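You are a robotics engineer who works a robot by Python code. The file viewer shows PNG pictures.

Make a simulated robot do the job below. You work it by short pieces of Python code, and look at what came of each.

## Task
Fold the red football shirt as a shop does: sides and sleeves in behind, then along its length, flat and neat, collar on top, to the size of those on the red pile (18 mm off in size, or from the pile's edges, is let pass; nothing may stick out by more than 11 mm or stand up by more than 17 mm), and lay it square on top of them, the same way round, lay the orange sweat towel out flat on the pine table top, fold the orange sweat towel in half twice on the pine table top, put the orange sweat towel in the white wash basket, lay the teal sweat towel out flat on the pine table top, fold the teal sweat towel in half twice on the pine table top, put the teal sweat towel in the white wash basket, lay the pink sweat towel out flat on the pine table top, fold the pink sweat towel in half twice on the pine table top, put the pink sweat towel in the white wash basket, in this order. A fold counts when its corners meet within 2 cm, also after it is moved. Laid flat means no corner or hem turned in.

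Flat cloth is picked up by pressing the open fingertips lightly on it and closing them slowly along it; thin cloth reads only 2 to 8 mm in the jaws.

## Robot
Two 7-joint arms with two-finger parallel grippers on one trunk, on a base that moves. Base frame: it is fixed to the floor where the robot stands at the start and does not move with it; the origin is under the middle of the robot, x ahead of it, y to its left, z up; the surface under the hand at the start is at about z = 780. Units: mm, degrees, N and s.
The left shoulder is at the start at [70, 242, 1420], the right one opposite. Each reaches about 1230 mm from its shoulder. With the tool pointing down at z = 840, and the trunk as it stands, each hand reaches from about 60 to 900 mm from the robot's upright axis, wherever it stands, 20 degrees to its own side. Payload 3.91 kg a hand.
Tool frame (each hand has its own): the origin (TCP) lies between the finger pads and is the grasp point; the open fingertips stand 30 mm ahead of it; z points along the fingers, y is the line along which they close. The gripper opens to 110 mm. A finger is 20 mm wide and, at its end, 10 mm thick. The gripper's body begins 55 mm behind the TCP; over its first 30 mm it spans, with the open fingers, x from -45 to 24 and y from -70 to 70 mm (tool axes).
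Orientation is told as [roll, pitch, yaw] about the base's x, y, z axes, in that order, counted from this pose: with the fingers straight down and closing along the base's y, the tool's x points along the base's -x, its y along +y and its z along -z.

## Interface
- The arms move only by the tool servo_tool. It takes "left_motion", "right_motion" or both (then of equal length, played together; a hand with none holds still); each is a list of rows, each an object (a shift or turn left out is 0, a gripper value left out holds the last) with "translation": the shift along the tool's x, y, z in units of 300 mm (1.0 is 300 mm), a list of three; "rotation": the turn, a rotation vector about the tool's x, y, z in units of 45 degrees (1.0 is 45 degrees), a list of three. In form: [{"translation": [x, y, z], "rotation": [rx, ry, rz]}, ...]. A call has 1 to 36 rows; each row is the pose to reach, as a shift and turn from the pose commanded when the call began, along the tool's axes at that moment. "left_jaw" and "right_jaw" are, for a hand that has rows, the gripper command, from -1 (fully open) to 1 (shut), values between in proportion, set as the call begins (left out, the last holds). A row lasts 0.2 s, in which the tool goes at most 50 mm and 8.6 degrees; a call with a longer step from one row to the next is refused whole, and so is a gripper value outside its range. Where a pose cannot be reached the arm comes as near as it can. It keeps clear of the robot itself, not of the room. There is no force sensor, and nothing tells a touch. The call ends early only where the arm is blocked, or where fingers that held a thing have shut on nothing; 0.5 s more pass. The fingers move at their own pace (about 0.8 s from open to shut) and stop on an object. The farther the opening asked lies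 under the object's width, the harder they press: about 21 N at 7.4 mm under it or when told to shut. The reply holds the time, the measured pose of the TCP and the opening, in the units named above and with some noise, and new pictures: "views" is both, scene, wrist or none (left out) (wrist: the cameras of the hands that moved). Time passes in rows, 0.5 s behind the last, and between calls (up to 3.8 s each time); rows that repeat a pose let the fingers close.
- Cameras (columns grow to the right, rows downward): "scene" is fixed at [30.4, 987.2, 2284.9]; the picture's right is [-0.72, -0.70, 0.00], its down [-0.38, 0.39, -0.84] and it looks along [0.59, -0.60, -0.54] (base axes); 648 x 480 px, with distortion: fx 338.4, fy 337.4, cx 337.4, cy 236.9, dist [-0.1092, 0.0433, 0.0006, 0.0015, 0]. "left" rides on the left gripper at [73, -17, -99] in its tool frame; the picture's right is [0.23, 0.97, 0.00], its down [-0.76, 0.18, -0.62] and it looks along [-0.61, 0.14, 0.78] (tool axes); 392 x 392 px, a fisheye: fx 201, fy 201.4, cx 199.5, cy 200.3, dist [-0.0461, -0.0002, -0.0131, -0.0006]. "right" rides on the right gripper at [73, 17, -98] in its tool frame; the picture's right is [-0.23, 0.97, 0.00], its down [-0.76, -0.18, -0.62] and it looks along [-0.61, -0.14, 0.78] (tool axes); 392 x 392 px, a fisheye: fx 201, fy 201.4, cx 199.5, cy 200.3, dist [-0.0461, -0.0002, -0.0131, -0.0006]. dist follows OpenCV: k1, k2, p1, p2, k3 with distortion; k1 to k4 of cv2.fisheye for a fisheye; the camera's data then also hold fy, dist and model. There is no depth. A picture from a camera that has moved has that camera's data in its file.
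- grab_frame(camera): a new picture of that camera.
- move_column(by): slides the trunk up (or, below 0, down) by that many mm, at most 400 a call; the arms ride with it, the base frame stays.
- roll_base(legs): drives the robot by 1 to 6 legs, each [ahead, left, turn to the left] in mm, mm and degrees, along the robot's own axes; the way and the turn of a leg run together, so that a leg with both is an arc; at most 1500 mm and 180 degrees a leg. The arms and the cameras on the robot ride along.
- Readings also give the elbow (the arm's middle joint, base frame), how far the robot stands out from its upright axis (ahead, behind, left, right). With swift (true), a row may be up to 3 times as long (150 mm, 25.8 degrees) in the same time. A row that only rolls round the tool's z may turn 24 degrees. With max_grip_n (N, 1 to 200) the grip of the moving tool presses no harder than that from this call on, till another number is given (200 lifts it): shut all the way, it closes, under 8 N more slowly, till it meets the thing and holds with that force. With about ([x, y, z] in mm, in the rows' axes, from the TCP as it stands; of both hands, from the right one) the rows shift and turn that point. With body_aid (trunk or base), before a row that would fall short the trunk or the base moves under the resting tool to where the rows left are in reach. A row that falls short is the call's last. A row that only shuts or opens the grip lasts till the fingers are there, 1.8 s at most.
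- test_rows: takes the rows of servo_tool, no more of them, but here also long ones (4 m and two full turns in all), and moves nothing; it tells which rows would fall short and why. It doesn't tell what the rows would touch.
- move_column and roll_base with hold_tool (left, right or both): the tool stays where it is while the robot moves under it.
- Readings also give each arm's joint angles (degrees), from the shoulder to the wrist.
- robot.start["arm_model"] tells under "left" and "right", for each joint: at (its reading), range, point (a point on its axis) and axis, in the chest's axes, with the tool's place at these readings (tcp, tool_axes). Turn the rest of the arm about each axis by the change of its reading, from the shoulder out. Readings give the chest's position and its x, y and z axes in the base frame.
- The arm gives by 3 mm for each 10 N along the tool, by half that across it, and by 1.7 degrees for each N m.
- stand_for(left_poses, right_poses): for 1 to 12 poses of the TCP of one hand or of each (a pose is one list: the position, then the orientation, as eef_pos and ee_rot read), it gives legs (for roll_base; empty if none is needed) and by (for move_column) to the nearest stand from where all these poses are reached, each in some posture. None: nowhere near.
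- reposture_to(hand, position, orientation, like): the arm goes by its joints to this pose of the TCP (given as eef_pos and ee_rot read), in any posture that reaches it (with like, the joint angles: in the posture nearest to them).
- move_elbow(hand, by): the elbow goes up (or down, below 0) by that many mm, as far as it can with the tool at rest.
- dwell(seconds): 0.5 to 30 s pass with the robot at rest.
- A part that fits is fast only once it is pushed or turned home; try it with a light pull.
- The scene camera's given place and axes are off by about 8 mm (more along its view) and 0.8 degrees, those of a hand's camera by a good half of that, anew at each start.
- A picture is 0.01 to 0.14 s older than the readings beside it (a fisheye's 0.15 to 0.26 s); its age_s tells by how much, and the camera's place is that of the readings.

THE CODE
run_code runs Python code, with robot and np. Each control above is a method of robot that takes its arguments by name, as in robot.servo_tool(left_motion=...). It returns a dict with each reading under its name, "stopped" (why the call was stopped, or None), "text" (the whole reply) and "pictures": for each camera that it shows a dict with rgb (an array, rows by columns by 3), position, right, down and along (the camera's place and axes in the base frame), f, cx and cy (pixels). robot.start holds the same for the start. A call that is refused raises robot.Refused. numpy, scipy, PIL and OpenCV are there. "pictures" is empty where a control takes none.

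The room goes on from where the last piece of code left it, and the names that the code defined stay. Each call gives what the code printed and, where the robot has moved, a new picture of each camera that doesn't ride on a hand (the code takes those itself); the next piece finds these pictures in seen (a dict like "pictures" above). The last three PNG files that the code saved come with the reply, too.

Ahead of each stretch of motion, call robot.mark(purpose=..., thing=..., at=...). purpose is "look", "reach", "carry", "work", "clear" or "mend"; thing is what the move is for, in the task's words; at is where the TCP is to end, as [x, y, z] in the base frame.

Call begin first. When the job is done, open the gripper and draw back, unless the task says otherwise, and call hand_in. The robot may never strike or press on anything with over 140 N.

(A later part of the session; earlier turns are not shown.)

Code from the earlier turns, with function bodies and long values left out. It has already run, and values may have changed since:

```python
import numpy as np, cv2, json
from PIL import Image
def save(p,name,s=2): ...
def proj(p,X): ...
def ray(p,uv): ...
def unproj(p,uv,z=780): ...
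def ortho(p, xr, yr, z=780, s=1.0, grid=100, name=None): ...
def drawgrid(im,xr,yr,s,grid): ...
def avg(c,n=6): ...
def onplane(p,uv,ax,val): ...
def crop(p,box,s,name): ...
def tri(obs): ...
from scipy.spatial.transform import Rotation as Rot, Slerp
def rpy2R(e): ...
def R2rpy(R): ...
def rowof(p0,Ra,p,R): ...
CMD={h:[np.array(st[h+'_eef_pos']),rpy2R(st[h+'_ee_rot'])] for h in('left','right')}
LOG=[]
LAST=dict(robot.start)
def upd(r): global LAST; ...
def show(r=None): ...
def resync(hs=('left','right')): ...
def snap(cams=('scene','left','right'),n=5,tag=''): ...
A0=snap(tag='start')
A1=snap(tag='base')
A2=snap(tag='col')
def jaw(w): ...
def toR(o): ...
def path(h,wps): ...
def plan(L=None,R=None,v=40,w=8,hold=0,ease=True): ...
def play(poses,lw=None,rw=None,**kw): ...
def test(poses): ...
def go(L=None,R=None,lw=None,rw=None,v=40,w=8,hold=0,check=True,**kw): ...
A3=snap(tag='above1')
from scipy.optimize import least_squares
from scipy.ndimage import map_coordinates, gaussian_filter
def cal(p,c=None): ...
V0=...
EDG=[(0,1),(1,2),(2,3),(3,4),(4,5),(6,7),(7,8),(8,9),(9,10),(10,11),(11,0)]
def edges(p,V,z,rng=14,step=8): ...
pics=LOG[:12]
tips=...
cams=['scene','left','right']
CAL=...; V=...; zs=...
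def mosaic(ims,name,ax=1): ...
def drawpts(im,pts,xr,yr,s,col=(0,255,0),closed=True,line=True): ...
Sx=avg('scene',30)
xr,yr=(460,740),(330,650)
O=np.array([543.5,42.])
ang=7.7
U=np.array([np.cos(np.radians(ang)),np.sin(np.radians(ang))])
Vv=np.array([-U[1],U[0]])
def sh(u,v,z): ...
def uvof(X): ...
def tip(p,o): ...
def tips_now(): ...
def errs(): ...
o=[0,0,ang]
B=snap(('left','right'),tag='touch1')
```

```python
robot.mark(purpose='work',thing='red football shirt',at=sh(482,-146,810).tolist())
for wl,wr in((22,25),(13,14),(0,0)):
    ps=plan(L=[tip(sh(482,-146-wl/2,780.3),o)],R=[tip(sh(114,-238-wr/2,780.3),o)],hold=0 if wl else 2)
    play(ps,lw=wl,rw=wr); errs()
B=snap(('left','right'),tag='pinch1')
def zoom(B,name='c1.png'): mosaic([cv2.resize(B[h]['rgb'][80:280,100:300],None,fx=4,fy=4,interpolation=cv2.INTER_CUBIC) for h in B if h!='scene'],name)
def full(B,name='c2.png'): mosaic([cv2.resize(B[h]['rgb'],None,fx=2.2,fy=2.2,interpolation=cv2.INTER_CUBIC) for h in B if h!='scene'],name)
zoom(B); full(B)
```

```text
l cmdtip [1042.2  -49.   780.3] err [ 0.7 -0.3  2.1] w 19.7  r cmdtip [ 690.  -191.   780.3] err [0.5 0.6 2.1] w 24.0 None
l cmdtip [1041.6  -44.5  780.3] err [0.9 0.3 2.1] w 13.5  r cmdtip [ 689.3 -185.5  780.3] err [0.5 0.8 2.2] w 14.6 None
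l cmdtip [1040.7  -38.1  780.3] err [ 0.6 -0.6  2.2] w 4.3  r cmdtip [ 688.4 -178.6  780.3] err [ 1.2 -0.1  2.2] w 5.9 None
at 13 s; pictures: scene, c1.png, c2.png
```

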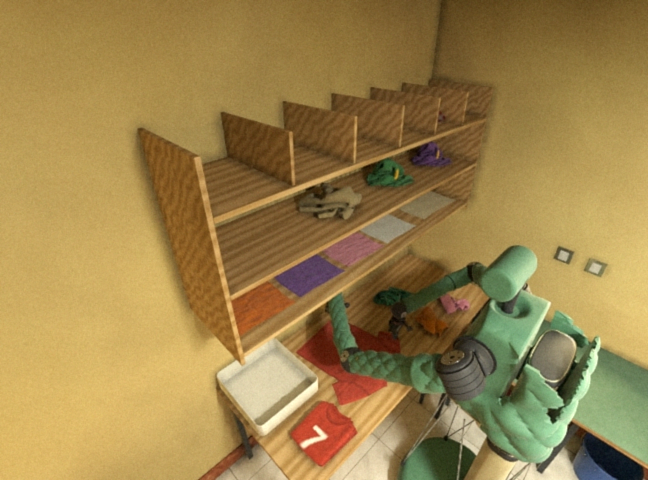

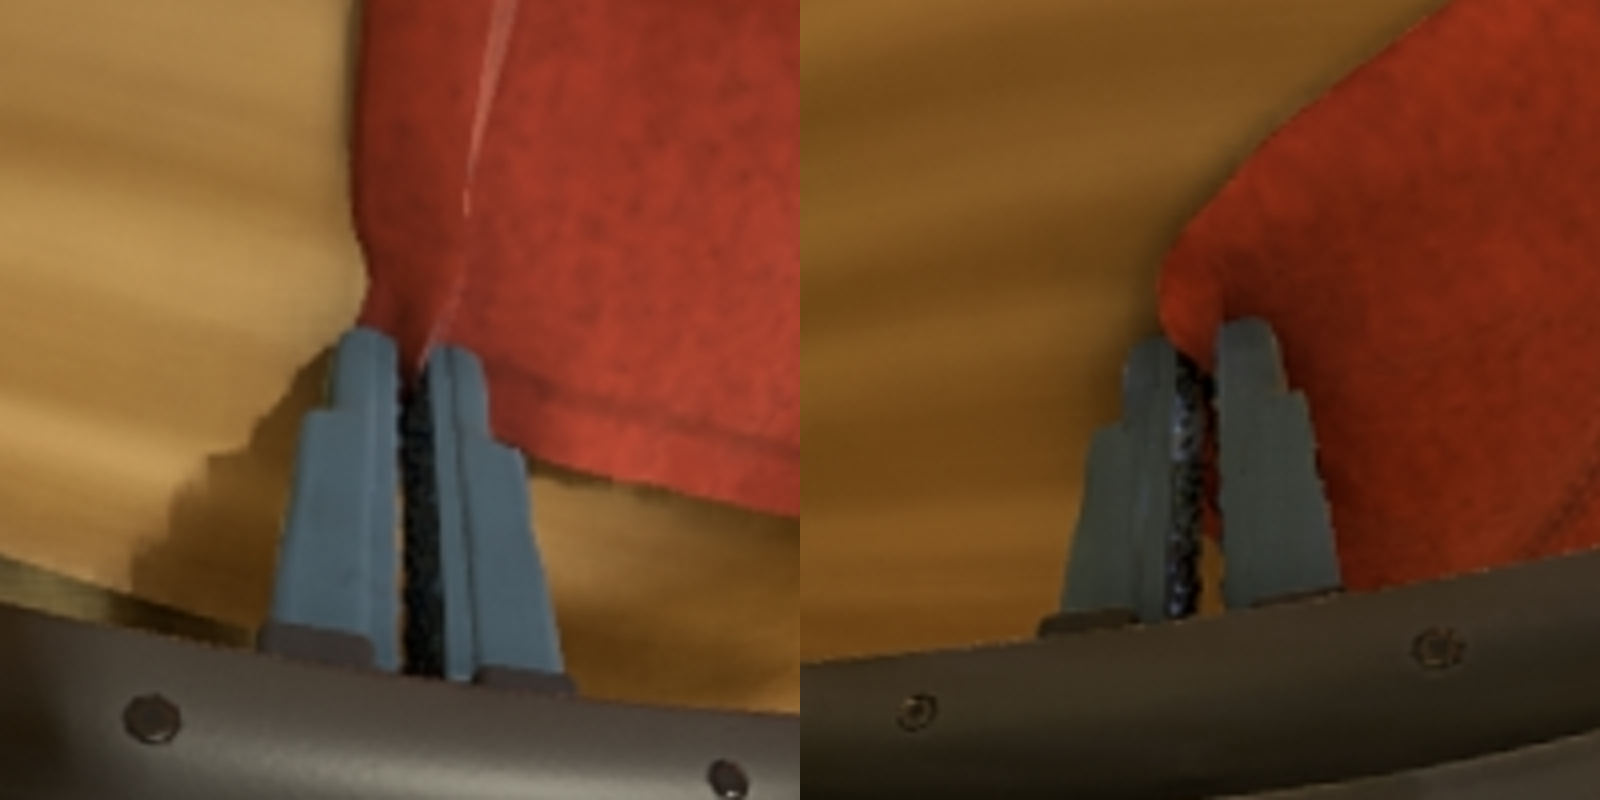

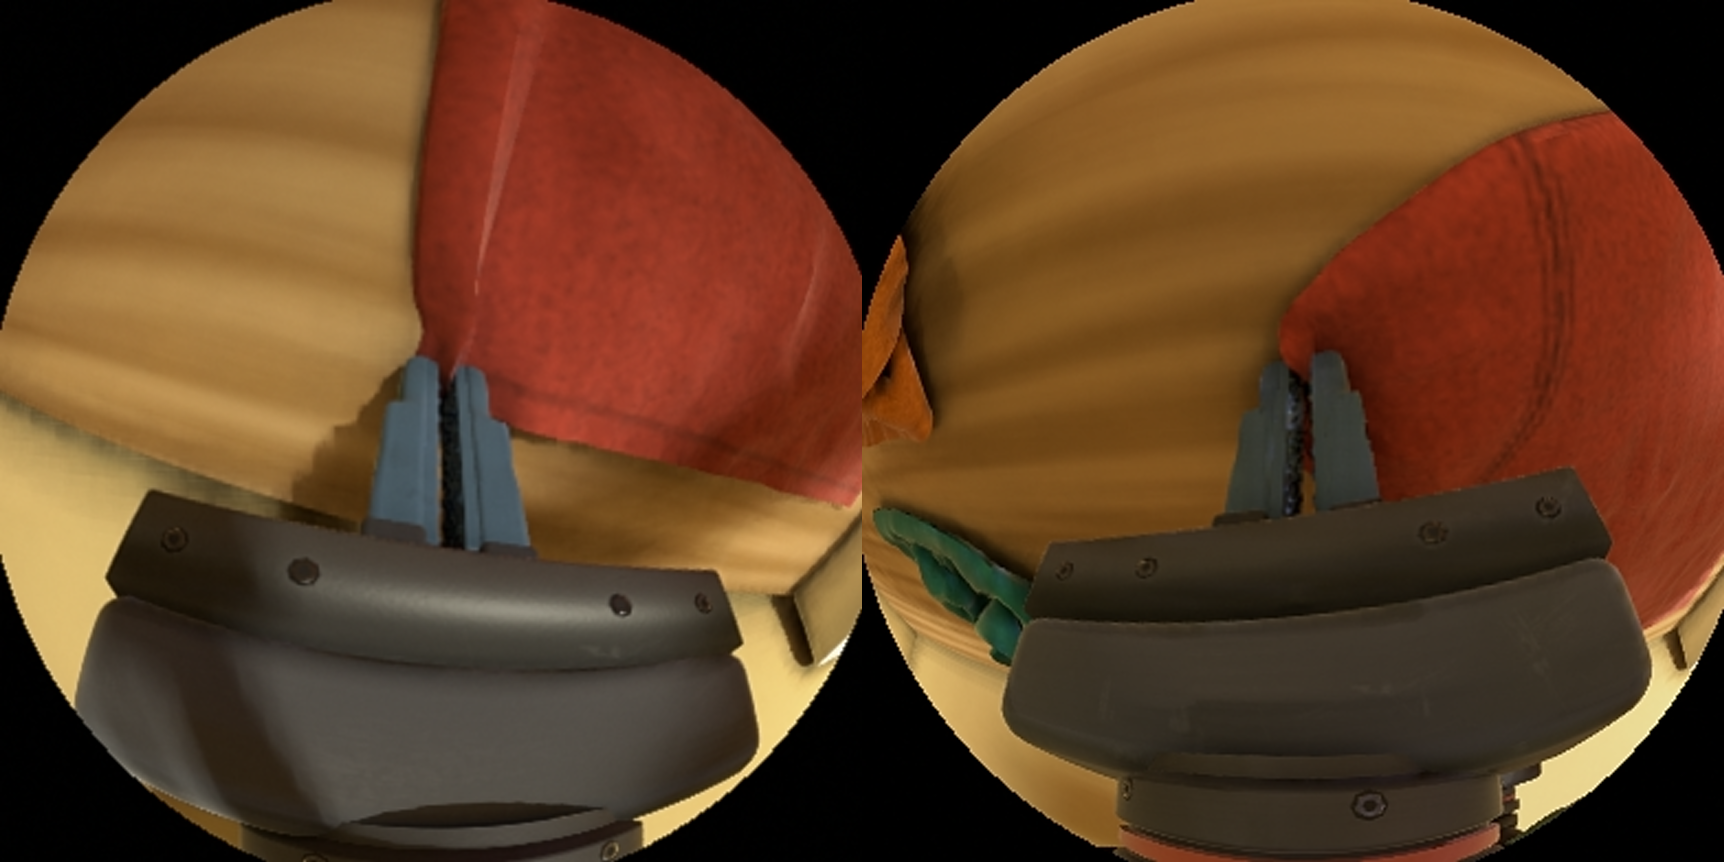

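```python
def arc(u,vf,vg,ths,k,tilt,zend):
    r=vg-vf; out=[]
    for th in ths:
        t=np.radians(th); z=783+k*abs(r)*np.sin(t)+(zend-783)*th/180
        out.append(tip(sh(u,vf+r*np.cos(t),z),[np.sign(r)*tilt*np.clip((th-40)/140,0,1),0,ang]))
    return out
robot.mark(purpose='work',thing='red football shirt',at=sh(482,-54,820).tolist())
ths=[15,30,50,70,90,110,125]
print(test(plan(L=arc(483,-100,-146,ths+[150,180],.9,35,797),R=arc(113,-100,-238,ths+[150,180],.88,35,799))))
go(L=arc(483,-100,-146,ths,.9,35,797),R=arc(113,-100,-238,ths,.88,35,799),v=28); errs(); show()
B=snap(tag='arc1'); full(B); crop(B['scene'],(270,290,440,440),6,'c1.png')
```

```text
every row is in reach
l cmdtip [1032.    33.8  826.6] err [ 0.2  1.9 -0.6] w 4.1  r cmdtip [658.3  36.5 893.6] err [-1.4  1.4 -0.9] w 3.8 None
left [1030.8, 46.4, 854.0] [-21.1, -0.3, 7.9] w 4.1 cmd [1030.6   44.5  854.6] [-21.3   0.    7.7] elb [576.0, 359.0, 994.0] q [44.9, 15.0, -42.1, 70.7, 53.6, -84.4, 40.3]
right [655.4, 48.7, 920.6] [-21.1, -0.2, 8.1] w 3.8 cmd [656.8  47.3 921.5] [-21.3   0.    7.7] elb [691.0, -370.0, 1210.0] q [75.7, 17.5, -104.4, 114.6, 69.7, -100.4, 92.9]
t 16.4 stopped None base [115.8, -3.4, 0.0] chest [127.5, 1.1, 1348.7]
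at 17 s; pictures: scene, c2.png, c1.png
```

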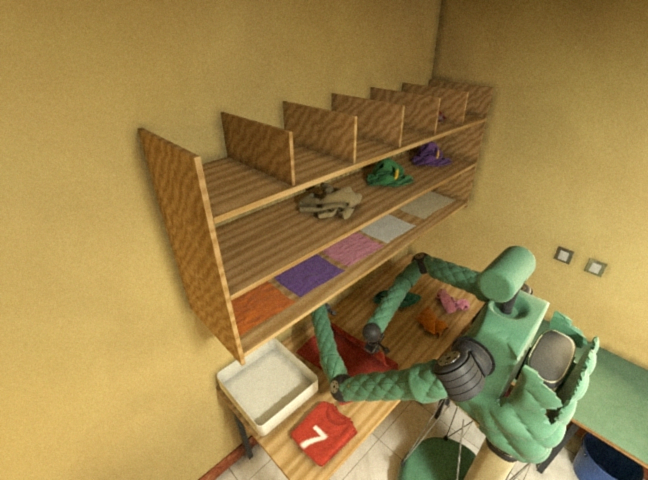

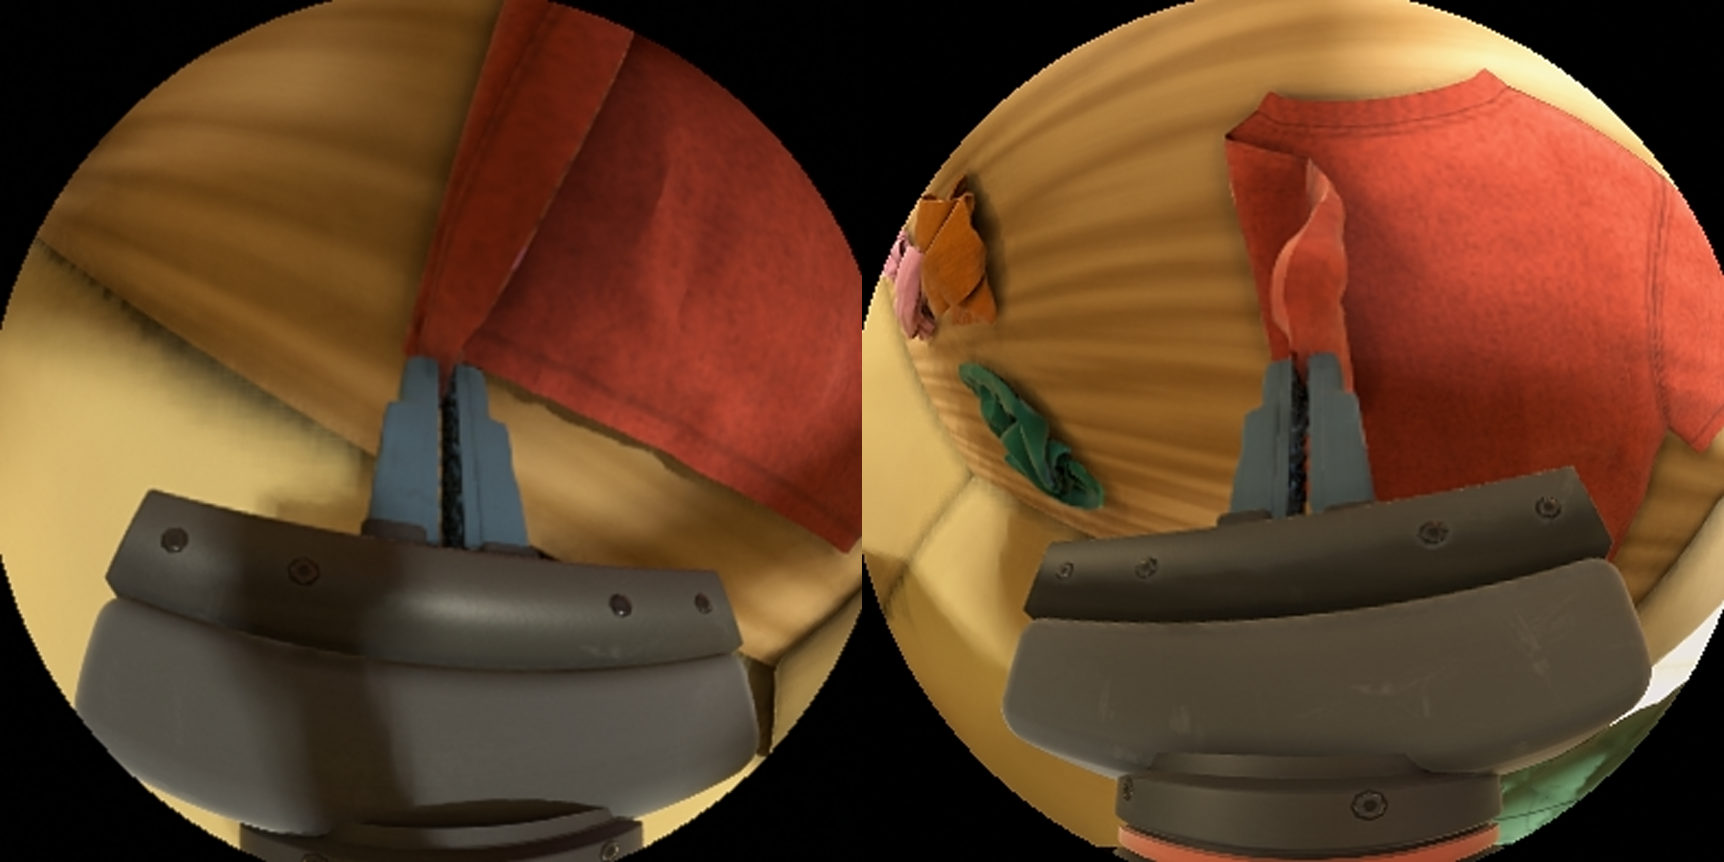

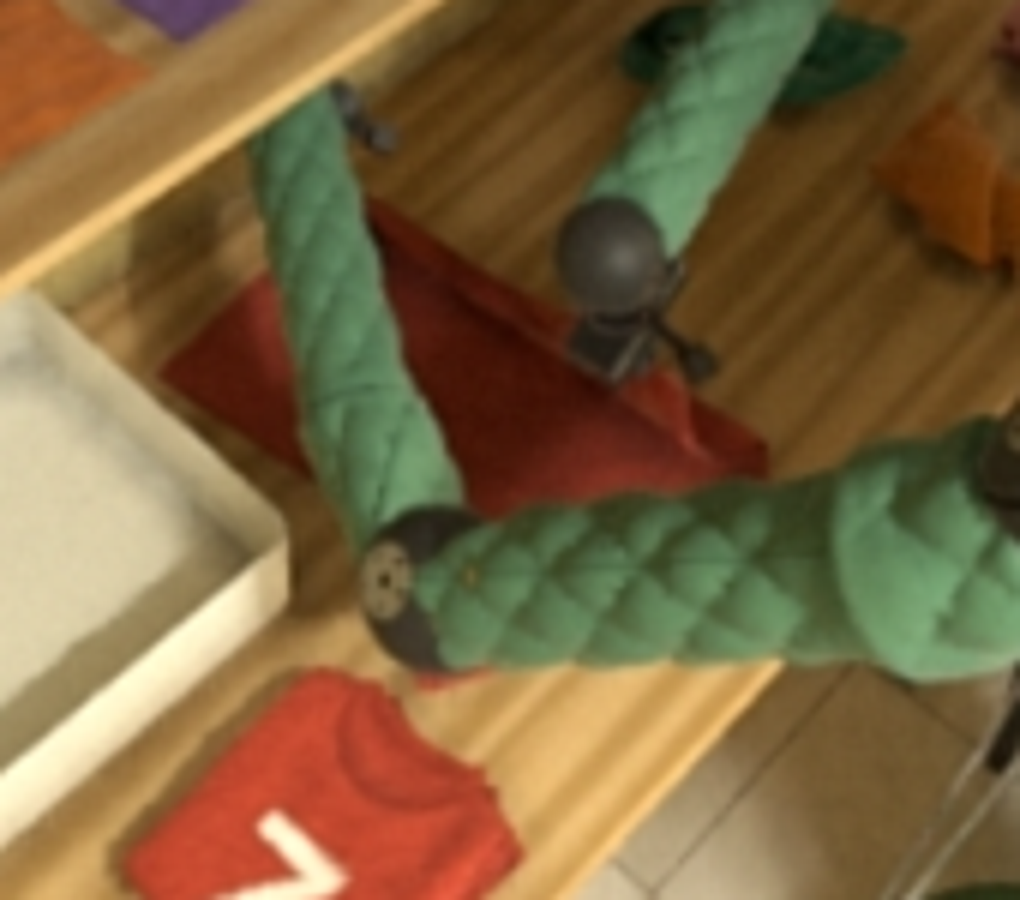

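```python
def orthoF(p,org,a,ur,vr,z,s=1.5,grid=50,lines=()):
    """top view in a frame at org turned by a; up=+u, left=+v"""
    e1=np.array([np.cos(np.radians(a)),np.sin(np.radians(a))]); e2=np.array([-e1[1],e1[0]])
    us=np.arange(ur[1],ur[0],-1/s); vs=np.arange(vr[1],vr[0],-1/s); Vg,Ug=np.meshgrid(vs,us)
    X=np.concatenate([np.array(org)+Ug[...,None]*e1+Vg[...,None]*e2,np.full(Ug.shape+(1,),z)],-1)
    uv=proj(cal(p),X).astype(np.float32); im=cv2.remap(p['rgb'],uv[...,0],uv[...,1],cv2.INTER_CUBIC)
    if grid: im=drawgrid(im,ur,vr,s,grid)
    for l in lines: drawpts(im,l,ur,vr,s,closed=len(l)>2)
    return im
go(L=arc(483,-100,-146,[145,170],.9,35,797),R=arc(113,-100,-238,[145,170],.88,35,799),v=28); errs()
B2=snap(tag='arc2'); full(B2)
ln=[uvof(V),[[0,-97.5],[500,-97.5]],[[0,97.5],[500,97.5]]]
mosaic([orthoF(p,O,ang,(-40,540),(-200,230),785,1.3,lines=ln) for p in(B2['left'],B2['right'],B2['scene'])],'o1.png')
mosaic([orthoF(p,O,ang,(-40,540),(-200,230),785,1.3,lines=ln) for p in(B['left'],B['right'],B['scene'])],'o2.png')
```

```text
l cmdtip [1029.5   52.5  803.4] err [ 0.1  0.9 -0. ] w 3.8  r cmdtip [650.7  92.7 819.2] err [-1.7  0.7 -1.4] w 3.5 None
at 18 s; pictures: scene, c2.png, o1.png, o2.png
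```

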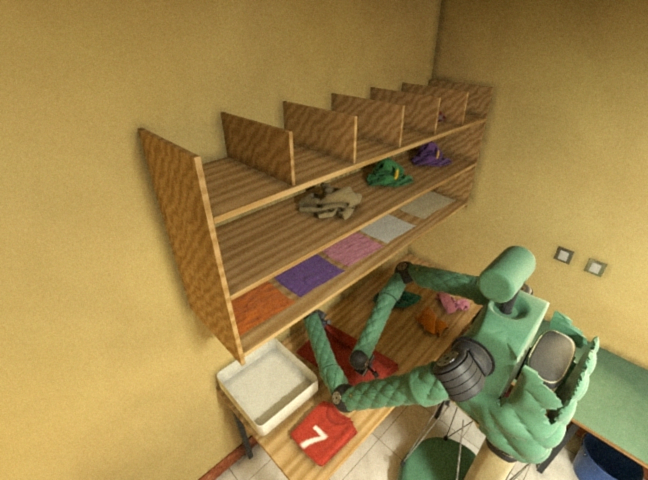

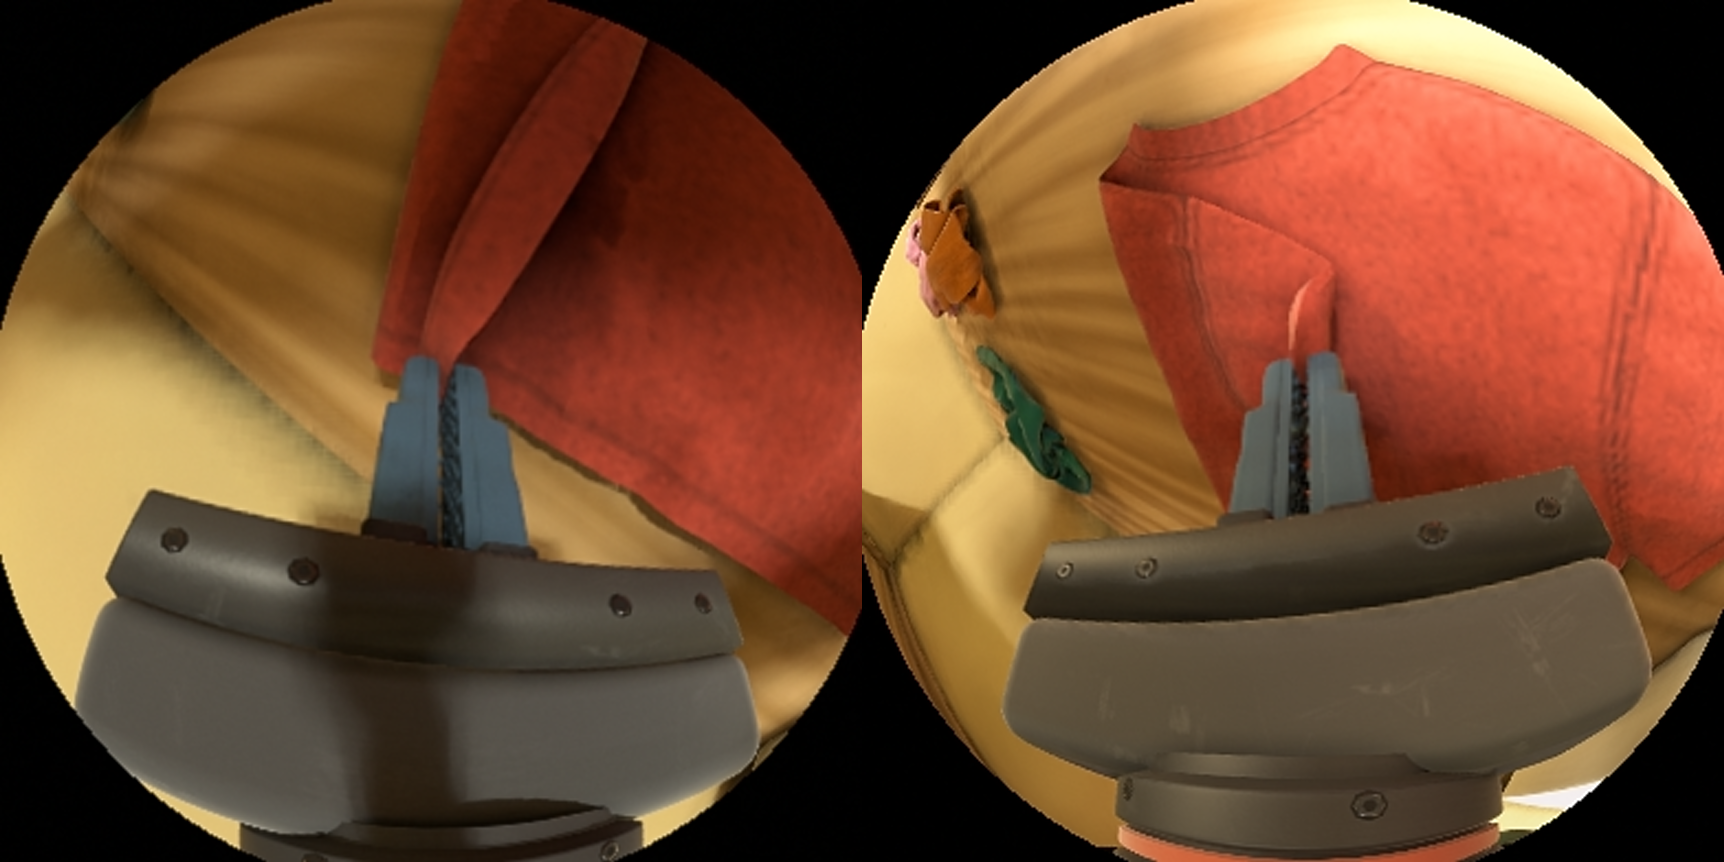

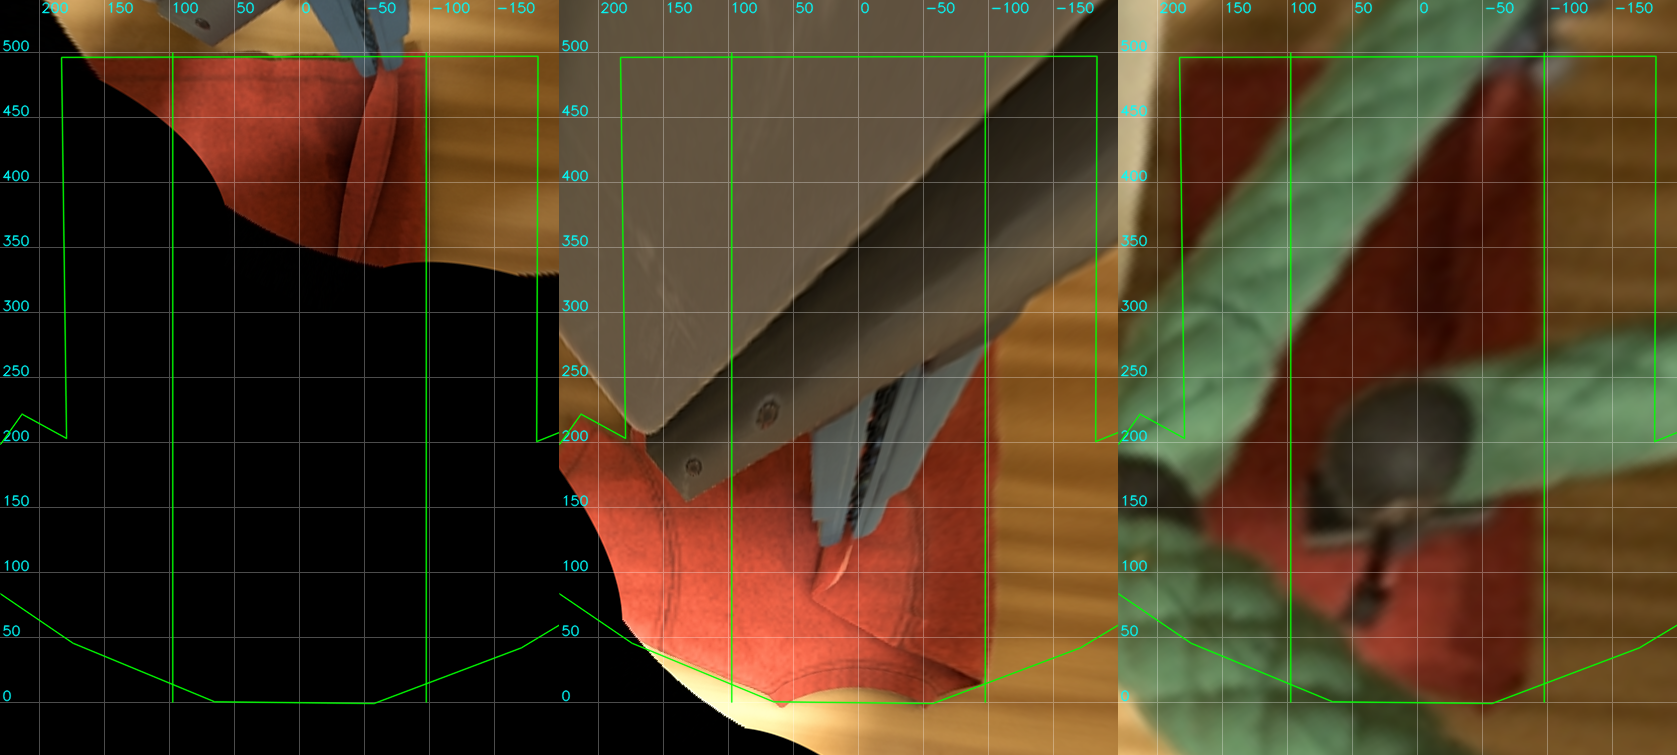

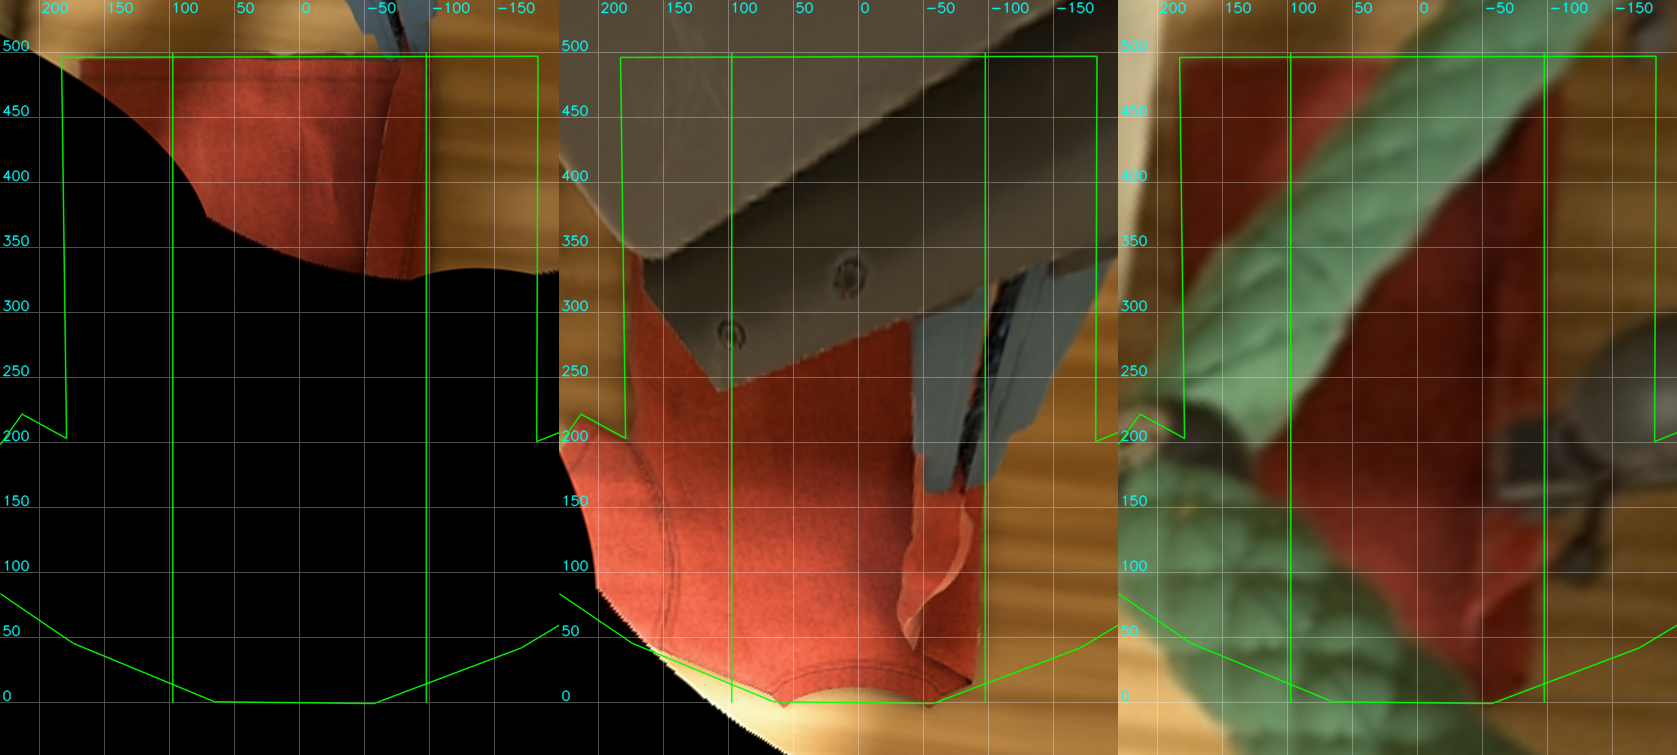

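```python
ot=[-35,0,ang]
go(L=[tip(sh(483,-57,799),ot)],R=[tip(sh(113,35,800),ot)],v=25); errs()
robot.mark(purpose='clear',thing='red football shirt',at=sh(483,0,870).tolist())
play(plan(L=[tip(sh(483,-57,799),ot)],R=[tip(sh(113,35,800),ot)]),lw=26,rw=26); errs()
B=snap(('left','right'),tag='open1'); zoom(B)
go(L=[tip(sh(483,-35,812),ot),tip(sh(480,20,870),[-15,0,ang])],R=[tip(sh(113,60,815),ot),tip(sh(115,110,885),[-15,0,ang])],v=30); errs()
B2=snap(tag='rel1'); full(B2)
mosaic([orthoF(p,O,ang,(-40,540),(-200,230),785,1.3,lines=ln) for p in(B2['left'],B2['right'],B2['scene'])],'o1.png')
```

```text
l cmdtip [1029.8   50.2  799. ] err [ 0.5  1.1 -0.3] w 3.8  r cmdtip [650.8  91.8 800. ] err [-1.6  1.3 -1.2] w 3.5 None
l cmdtip [1029.8   50.2  799. ] err [0.7 1.1 0. ] w 25.9  r cmdtip [650.8  91.8 800. ] err [-1.2  1.  -1.5] w 25.7 None
l cmdtip [1016.5  126.1  870. ] err [-0.2  1.   0.3] w 25.9  r cmdtip [642.7 166.4 885. ] err [-1.4  1.5 -1.4] w 25.7 None
at 22 s; pictures: scene, c1.png, c2.png, o1.png
```

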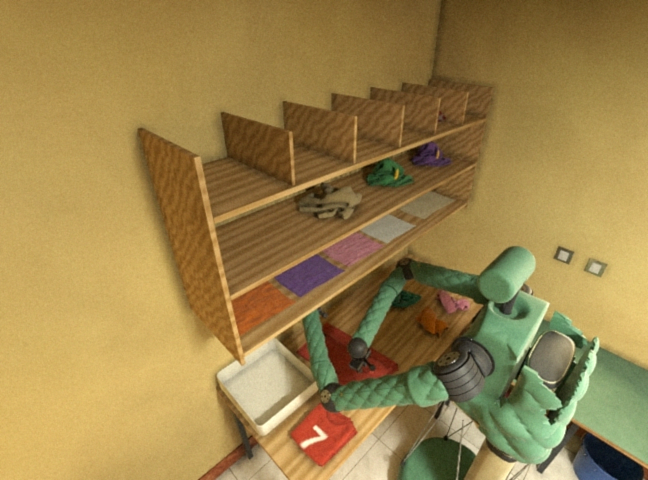

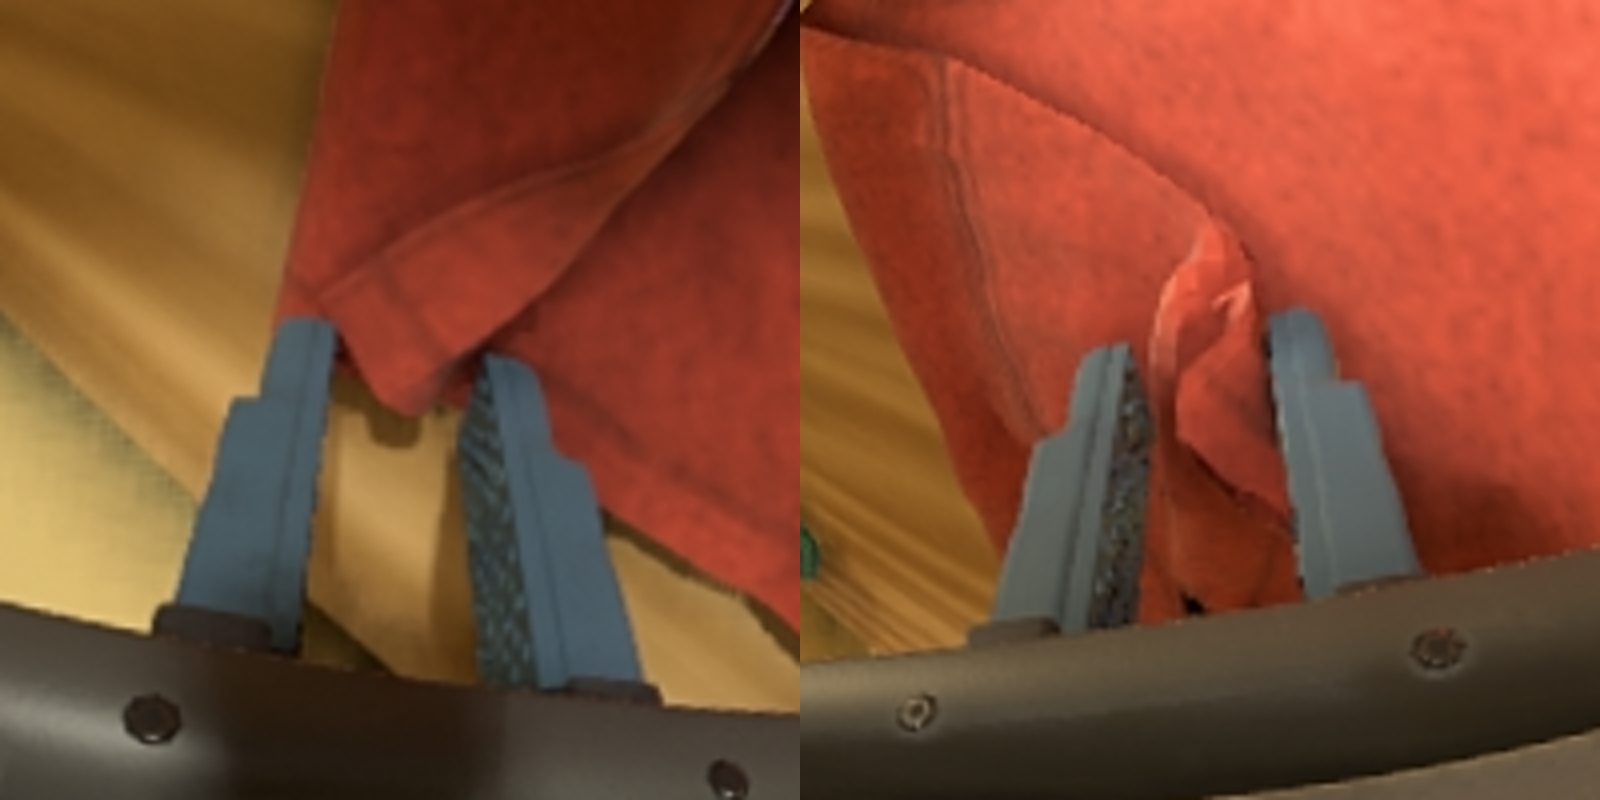

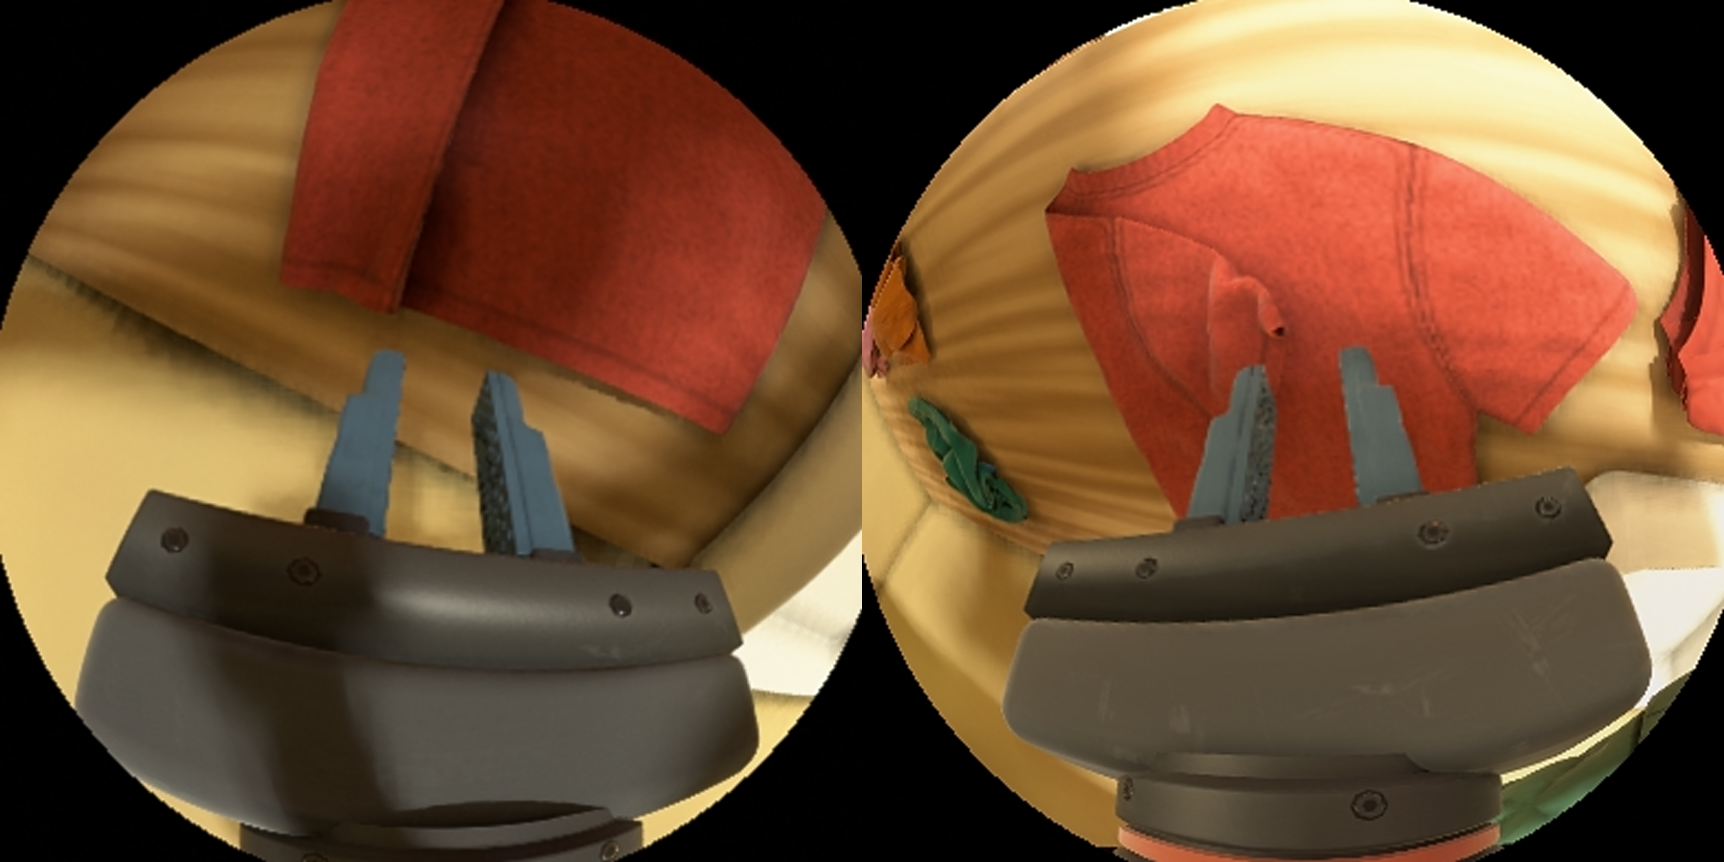

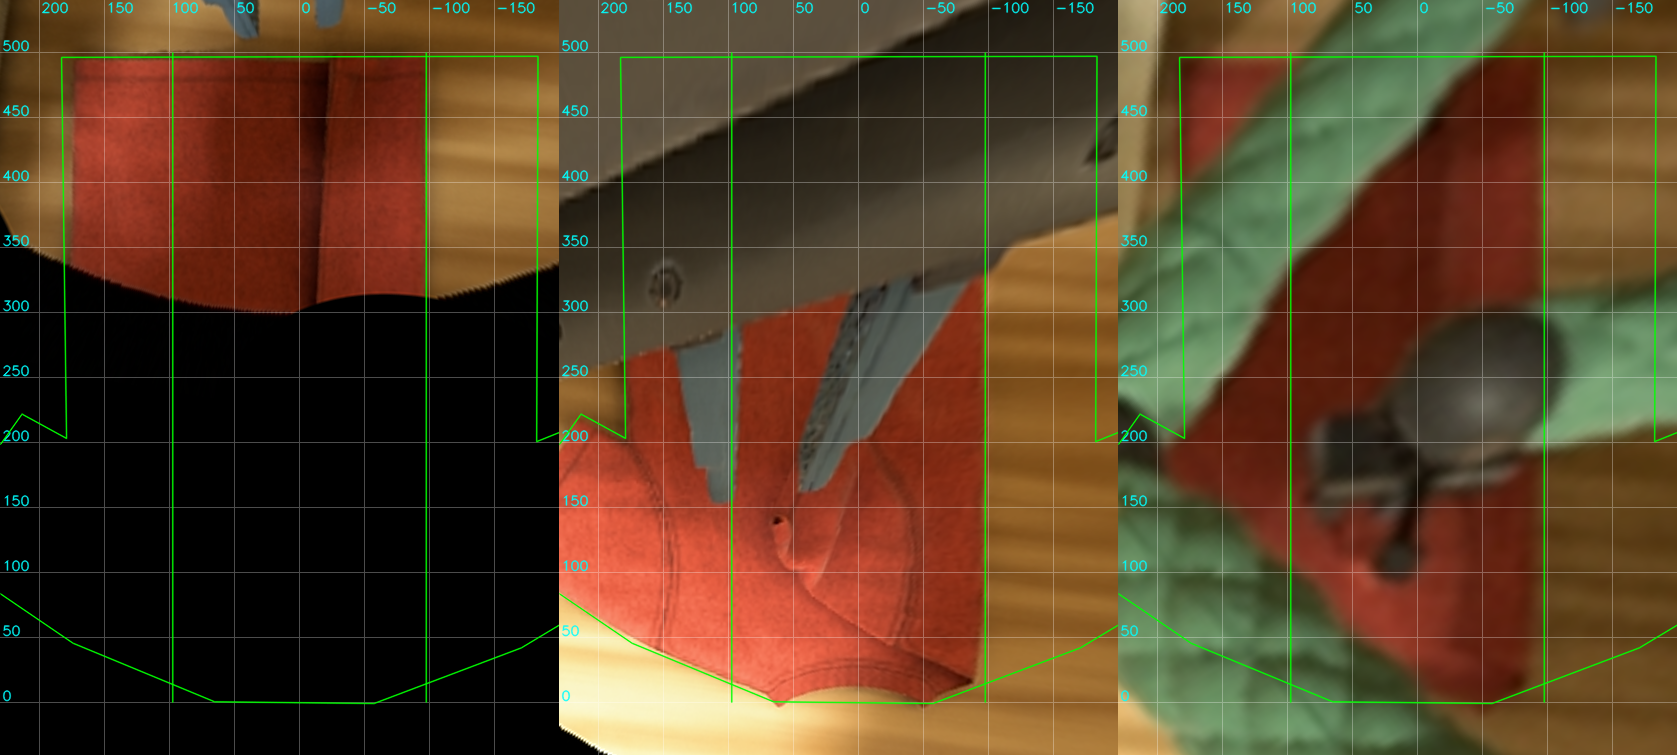

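```python
pics=LOG[:14]; print([(p['cam'],p['tag']) for p in pics])
zs=783.5
for it in range(2):
    E=[edges(p,V,zs,rng=12) for p in pics]
    def res(x):
        Vq=x[:24].reshape(12,2); z=x[24]; cs=dict(zip(cams,x[25:43].reshape(3,6))); out=[]; eb=dict(zip(cams,x[45:48]))
        for p,e in zip(pics,E):
            if not len(e): continue
            q=cal(p,cs[p['cam']]); ij=np.array(EDG)[e[:,0].astype(int)]
            X=unproj(q,e[:,1:],z)[:,:2]
            t=Vq[ij[:,1]]-Vq[ij[:,0]]; t/=np.linalg.norm(t,axis=1)[:,None]; n=np.c_[t[:,1],-t[:,0]]
            J=np.hypot(((unproj(q,e[:,1:]+[1,0],z)[:,:2]-X)*n).sum(1),((unproj(q,e[:,1:]+[0,1],z)[:,:2]-X)*n).sum(1))
            out.append((((X-Vq[ij[:,0]])*n).sum(1)-eb[p['cam']]*J)/(1.5+J*.6))
        for h in tips:
            for p,X,uv in tips[h]:
                X=np.array(X,float); X[0]*=x[43]/10; X[2]+=x[44]
                out.append((proj(cal(p,cs[h]),p['tcp']+p['R']@X)-(np.array(uv)/2.5-.3))/1.0)
        out.append(cs['scene']/[8,8,12,.8,.8,.8]); out.append(cs['left']/[3,3,4,.45,.45,.45]); out.append(cs['right']/[3,3,4,.45,.45,.45])
        out.append((Vq-V0).ravel()/30); out.append([(x[43]-9)/1.5,x[44]/1.,(z-783)/.3]); out.append(x[45:48]/.5)
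        return np.concatenate(out)
    s=least_squares(res,np.r_[V.ravel(),zs,np.concatenate([CAL[c] for c in cams]),9,0,0,0,0],loss='soft_l1')
    V=s.x[:24].reshape(12,2); zs=s.x[24]; CAL=dict(zip(cams,s.x[25:43].reshape(3,6)))
    print([len(e) for e in E],np.sqrt(np.mean(s.fun**2)),zs,s.x[43:])
print(uvof(V).round(1).tolist()); print({c:CAL[c].round(2) for c in cams})
ln=[uvof(V),[[0,-97.5],[500,-97.5]],[[0,97.5],[500,97.5]]]
mosaic([orthoF(p,O,ang,(-40,540),(-130,310),783,1.3,lines=ln) for p in(B2['left'],B2['right'],B2['scene'])],'o1.png')
crop(B2['right'],(70,40,260,240),6,'c1.png')
```

```text
[('scene', 'start'), ('left', 'start'), ('right', 'start'), ('scene', 'base'), ('left', 'base'), ('right', 'base'), ('scene', 'col'), ('left', 'col'), ('right', 'col'), ('scene', 'above1'), ('left', 'above1'), ('right', 'above1'), ('left', 'touch1'), ('right', 'touch1')]
[106, 42, 81, 180, 74, 99, 143, 28, 59, 141, 55, 36, 38, 24] 0.29032474103852846 782.8880375067802 [ 8.80613423 -2.50434388  0.33534637  0.13061964  0.12961376]
[105, 43, 87, 161, 75, 114, 129, 22, 65, 123, 55, 39, 38, 25] 0.3118290791474541 782.8875900847895 [ 8.79677844 -2.50186273  0.28484873  0.05892191  0.20675828]
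[[495.0, -183.4], [199.9, -182.2], [215.6, -219.2], [110.2, -284.7], [41.7, -171.9], [-1.6, -57.7], [-1.3, 66.1], [46.3, 177.5], [121.3, 286.0], [221.6, 213.7], [204.6, 180.1], [495.2, 184.7]]
{'scene': array([ 5.32, -0.2 ,  6.4 , -0.05,  0.29, -0.22]), 'left': array([ 0.04, -0.85,  0.62,  0.41, -0.2 , -0.18]), 'right': array([-1.32,  3.67, -9.35,  0.37,  0.09, -0.76])}
at 22 s; pictures: o1.png, c1.png
```

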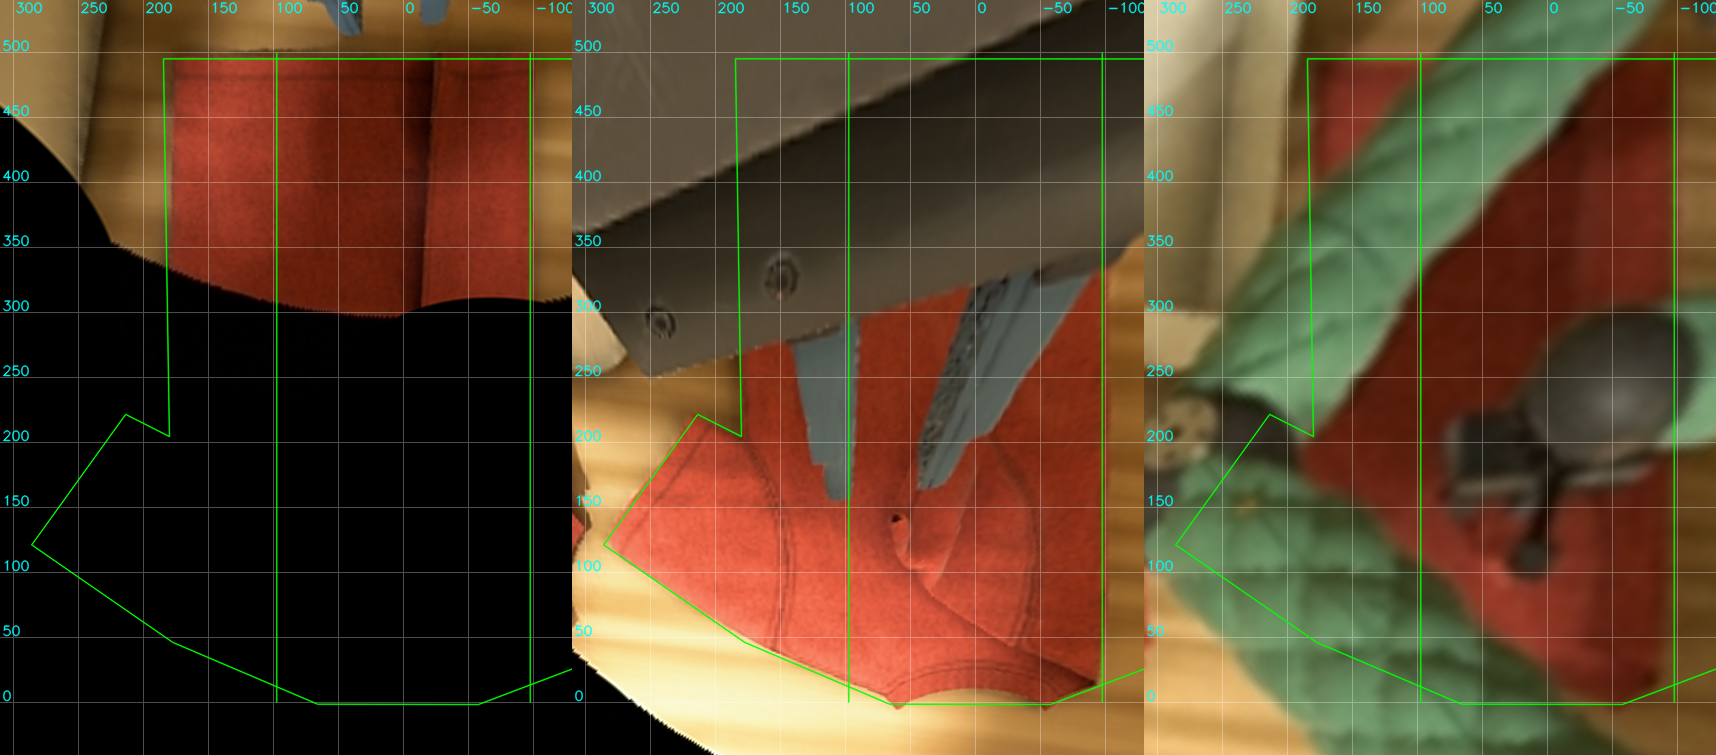

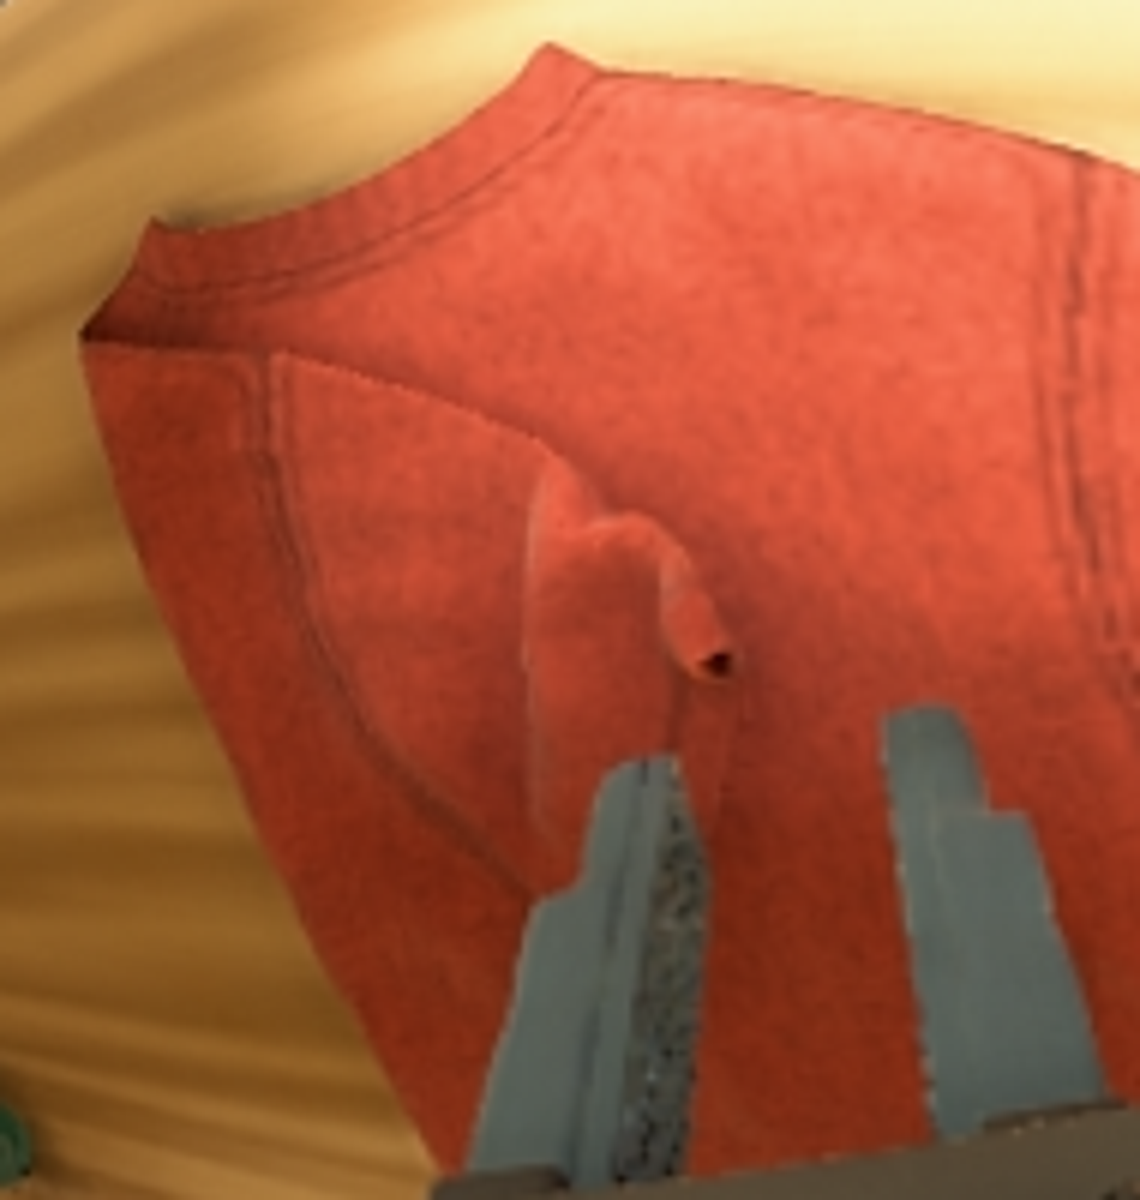

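```python
xr,yr=(720,1160),(290,730)
mosaic([np.concatenate([ortho(cal(p),xr,yr,z,1.1,grid=50) for p in(Sx,A1['left'],A2['left'],A0['left'])],1) for z in(860,870)],'o1.png',0)
```

```text
at 22 s; pictures: o1.png
```

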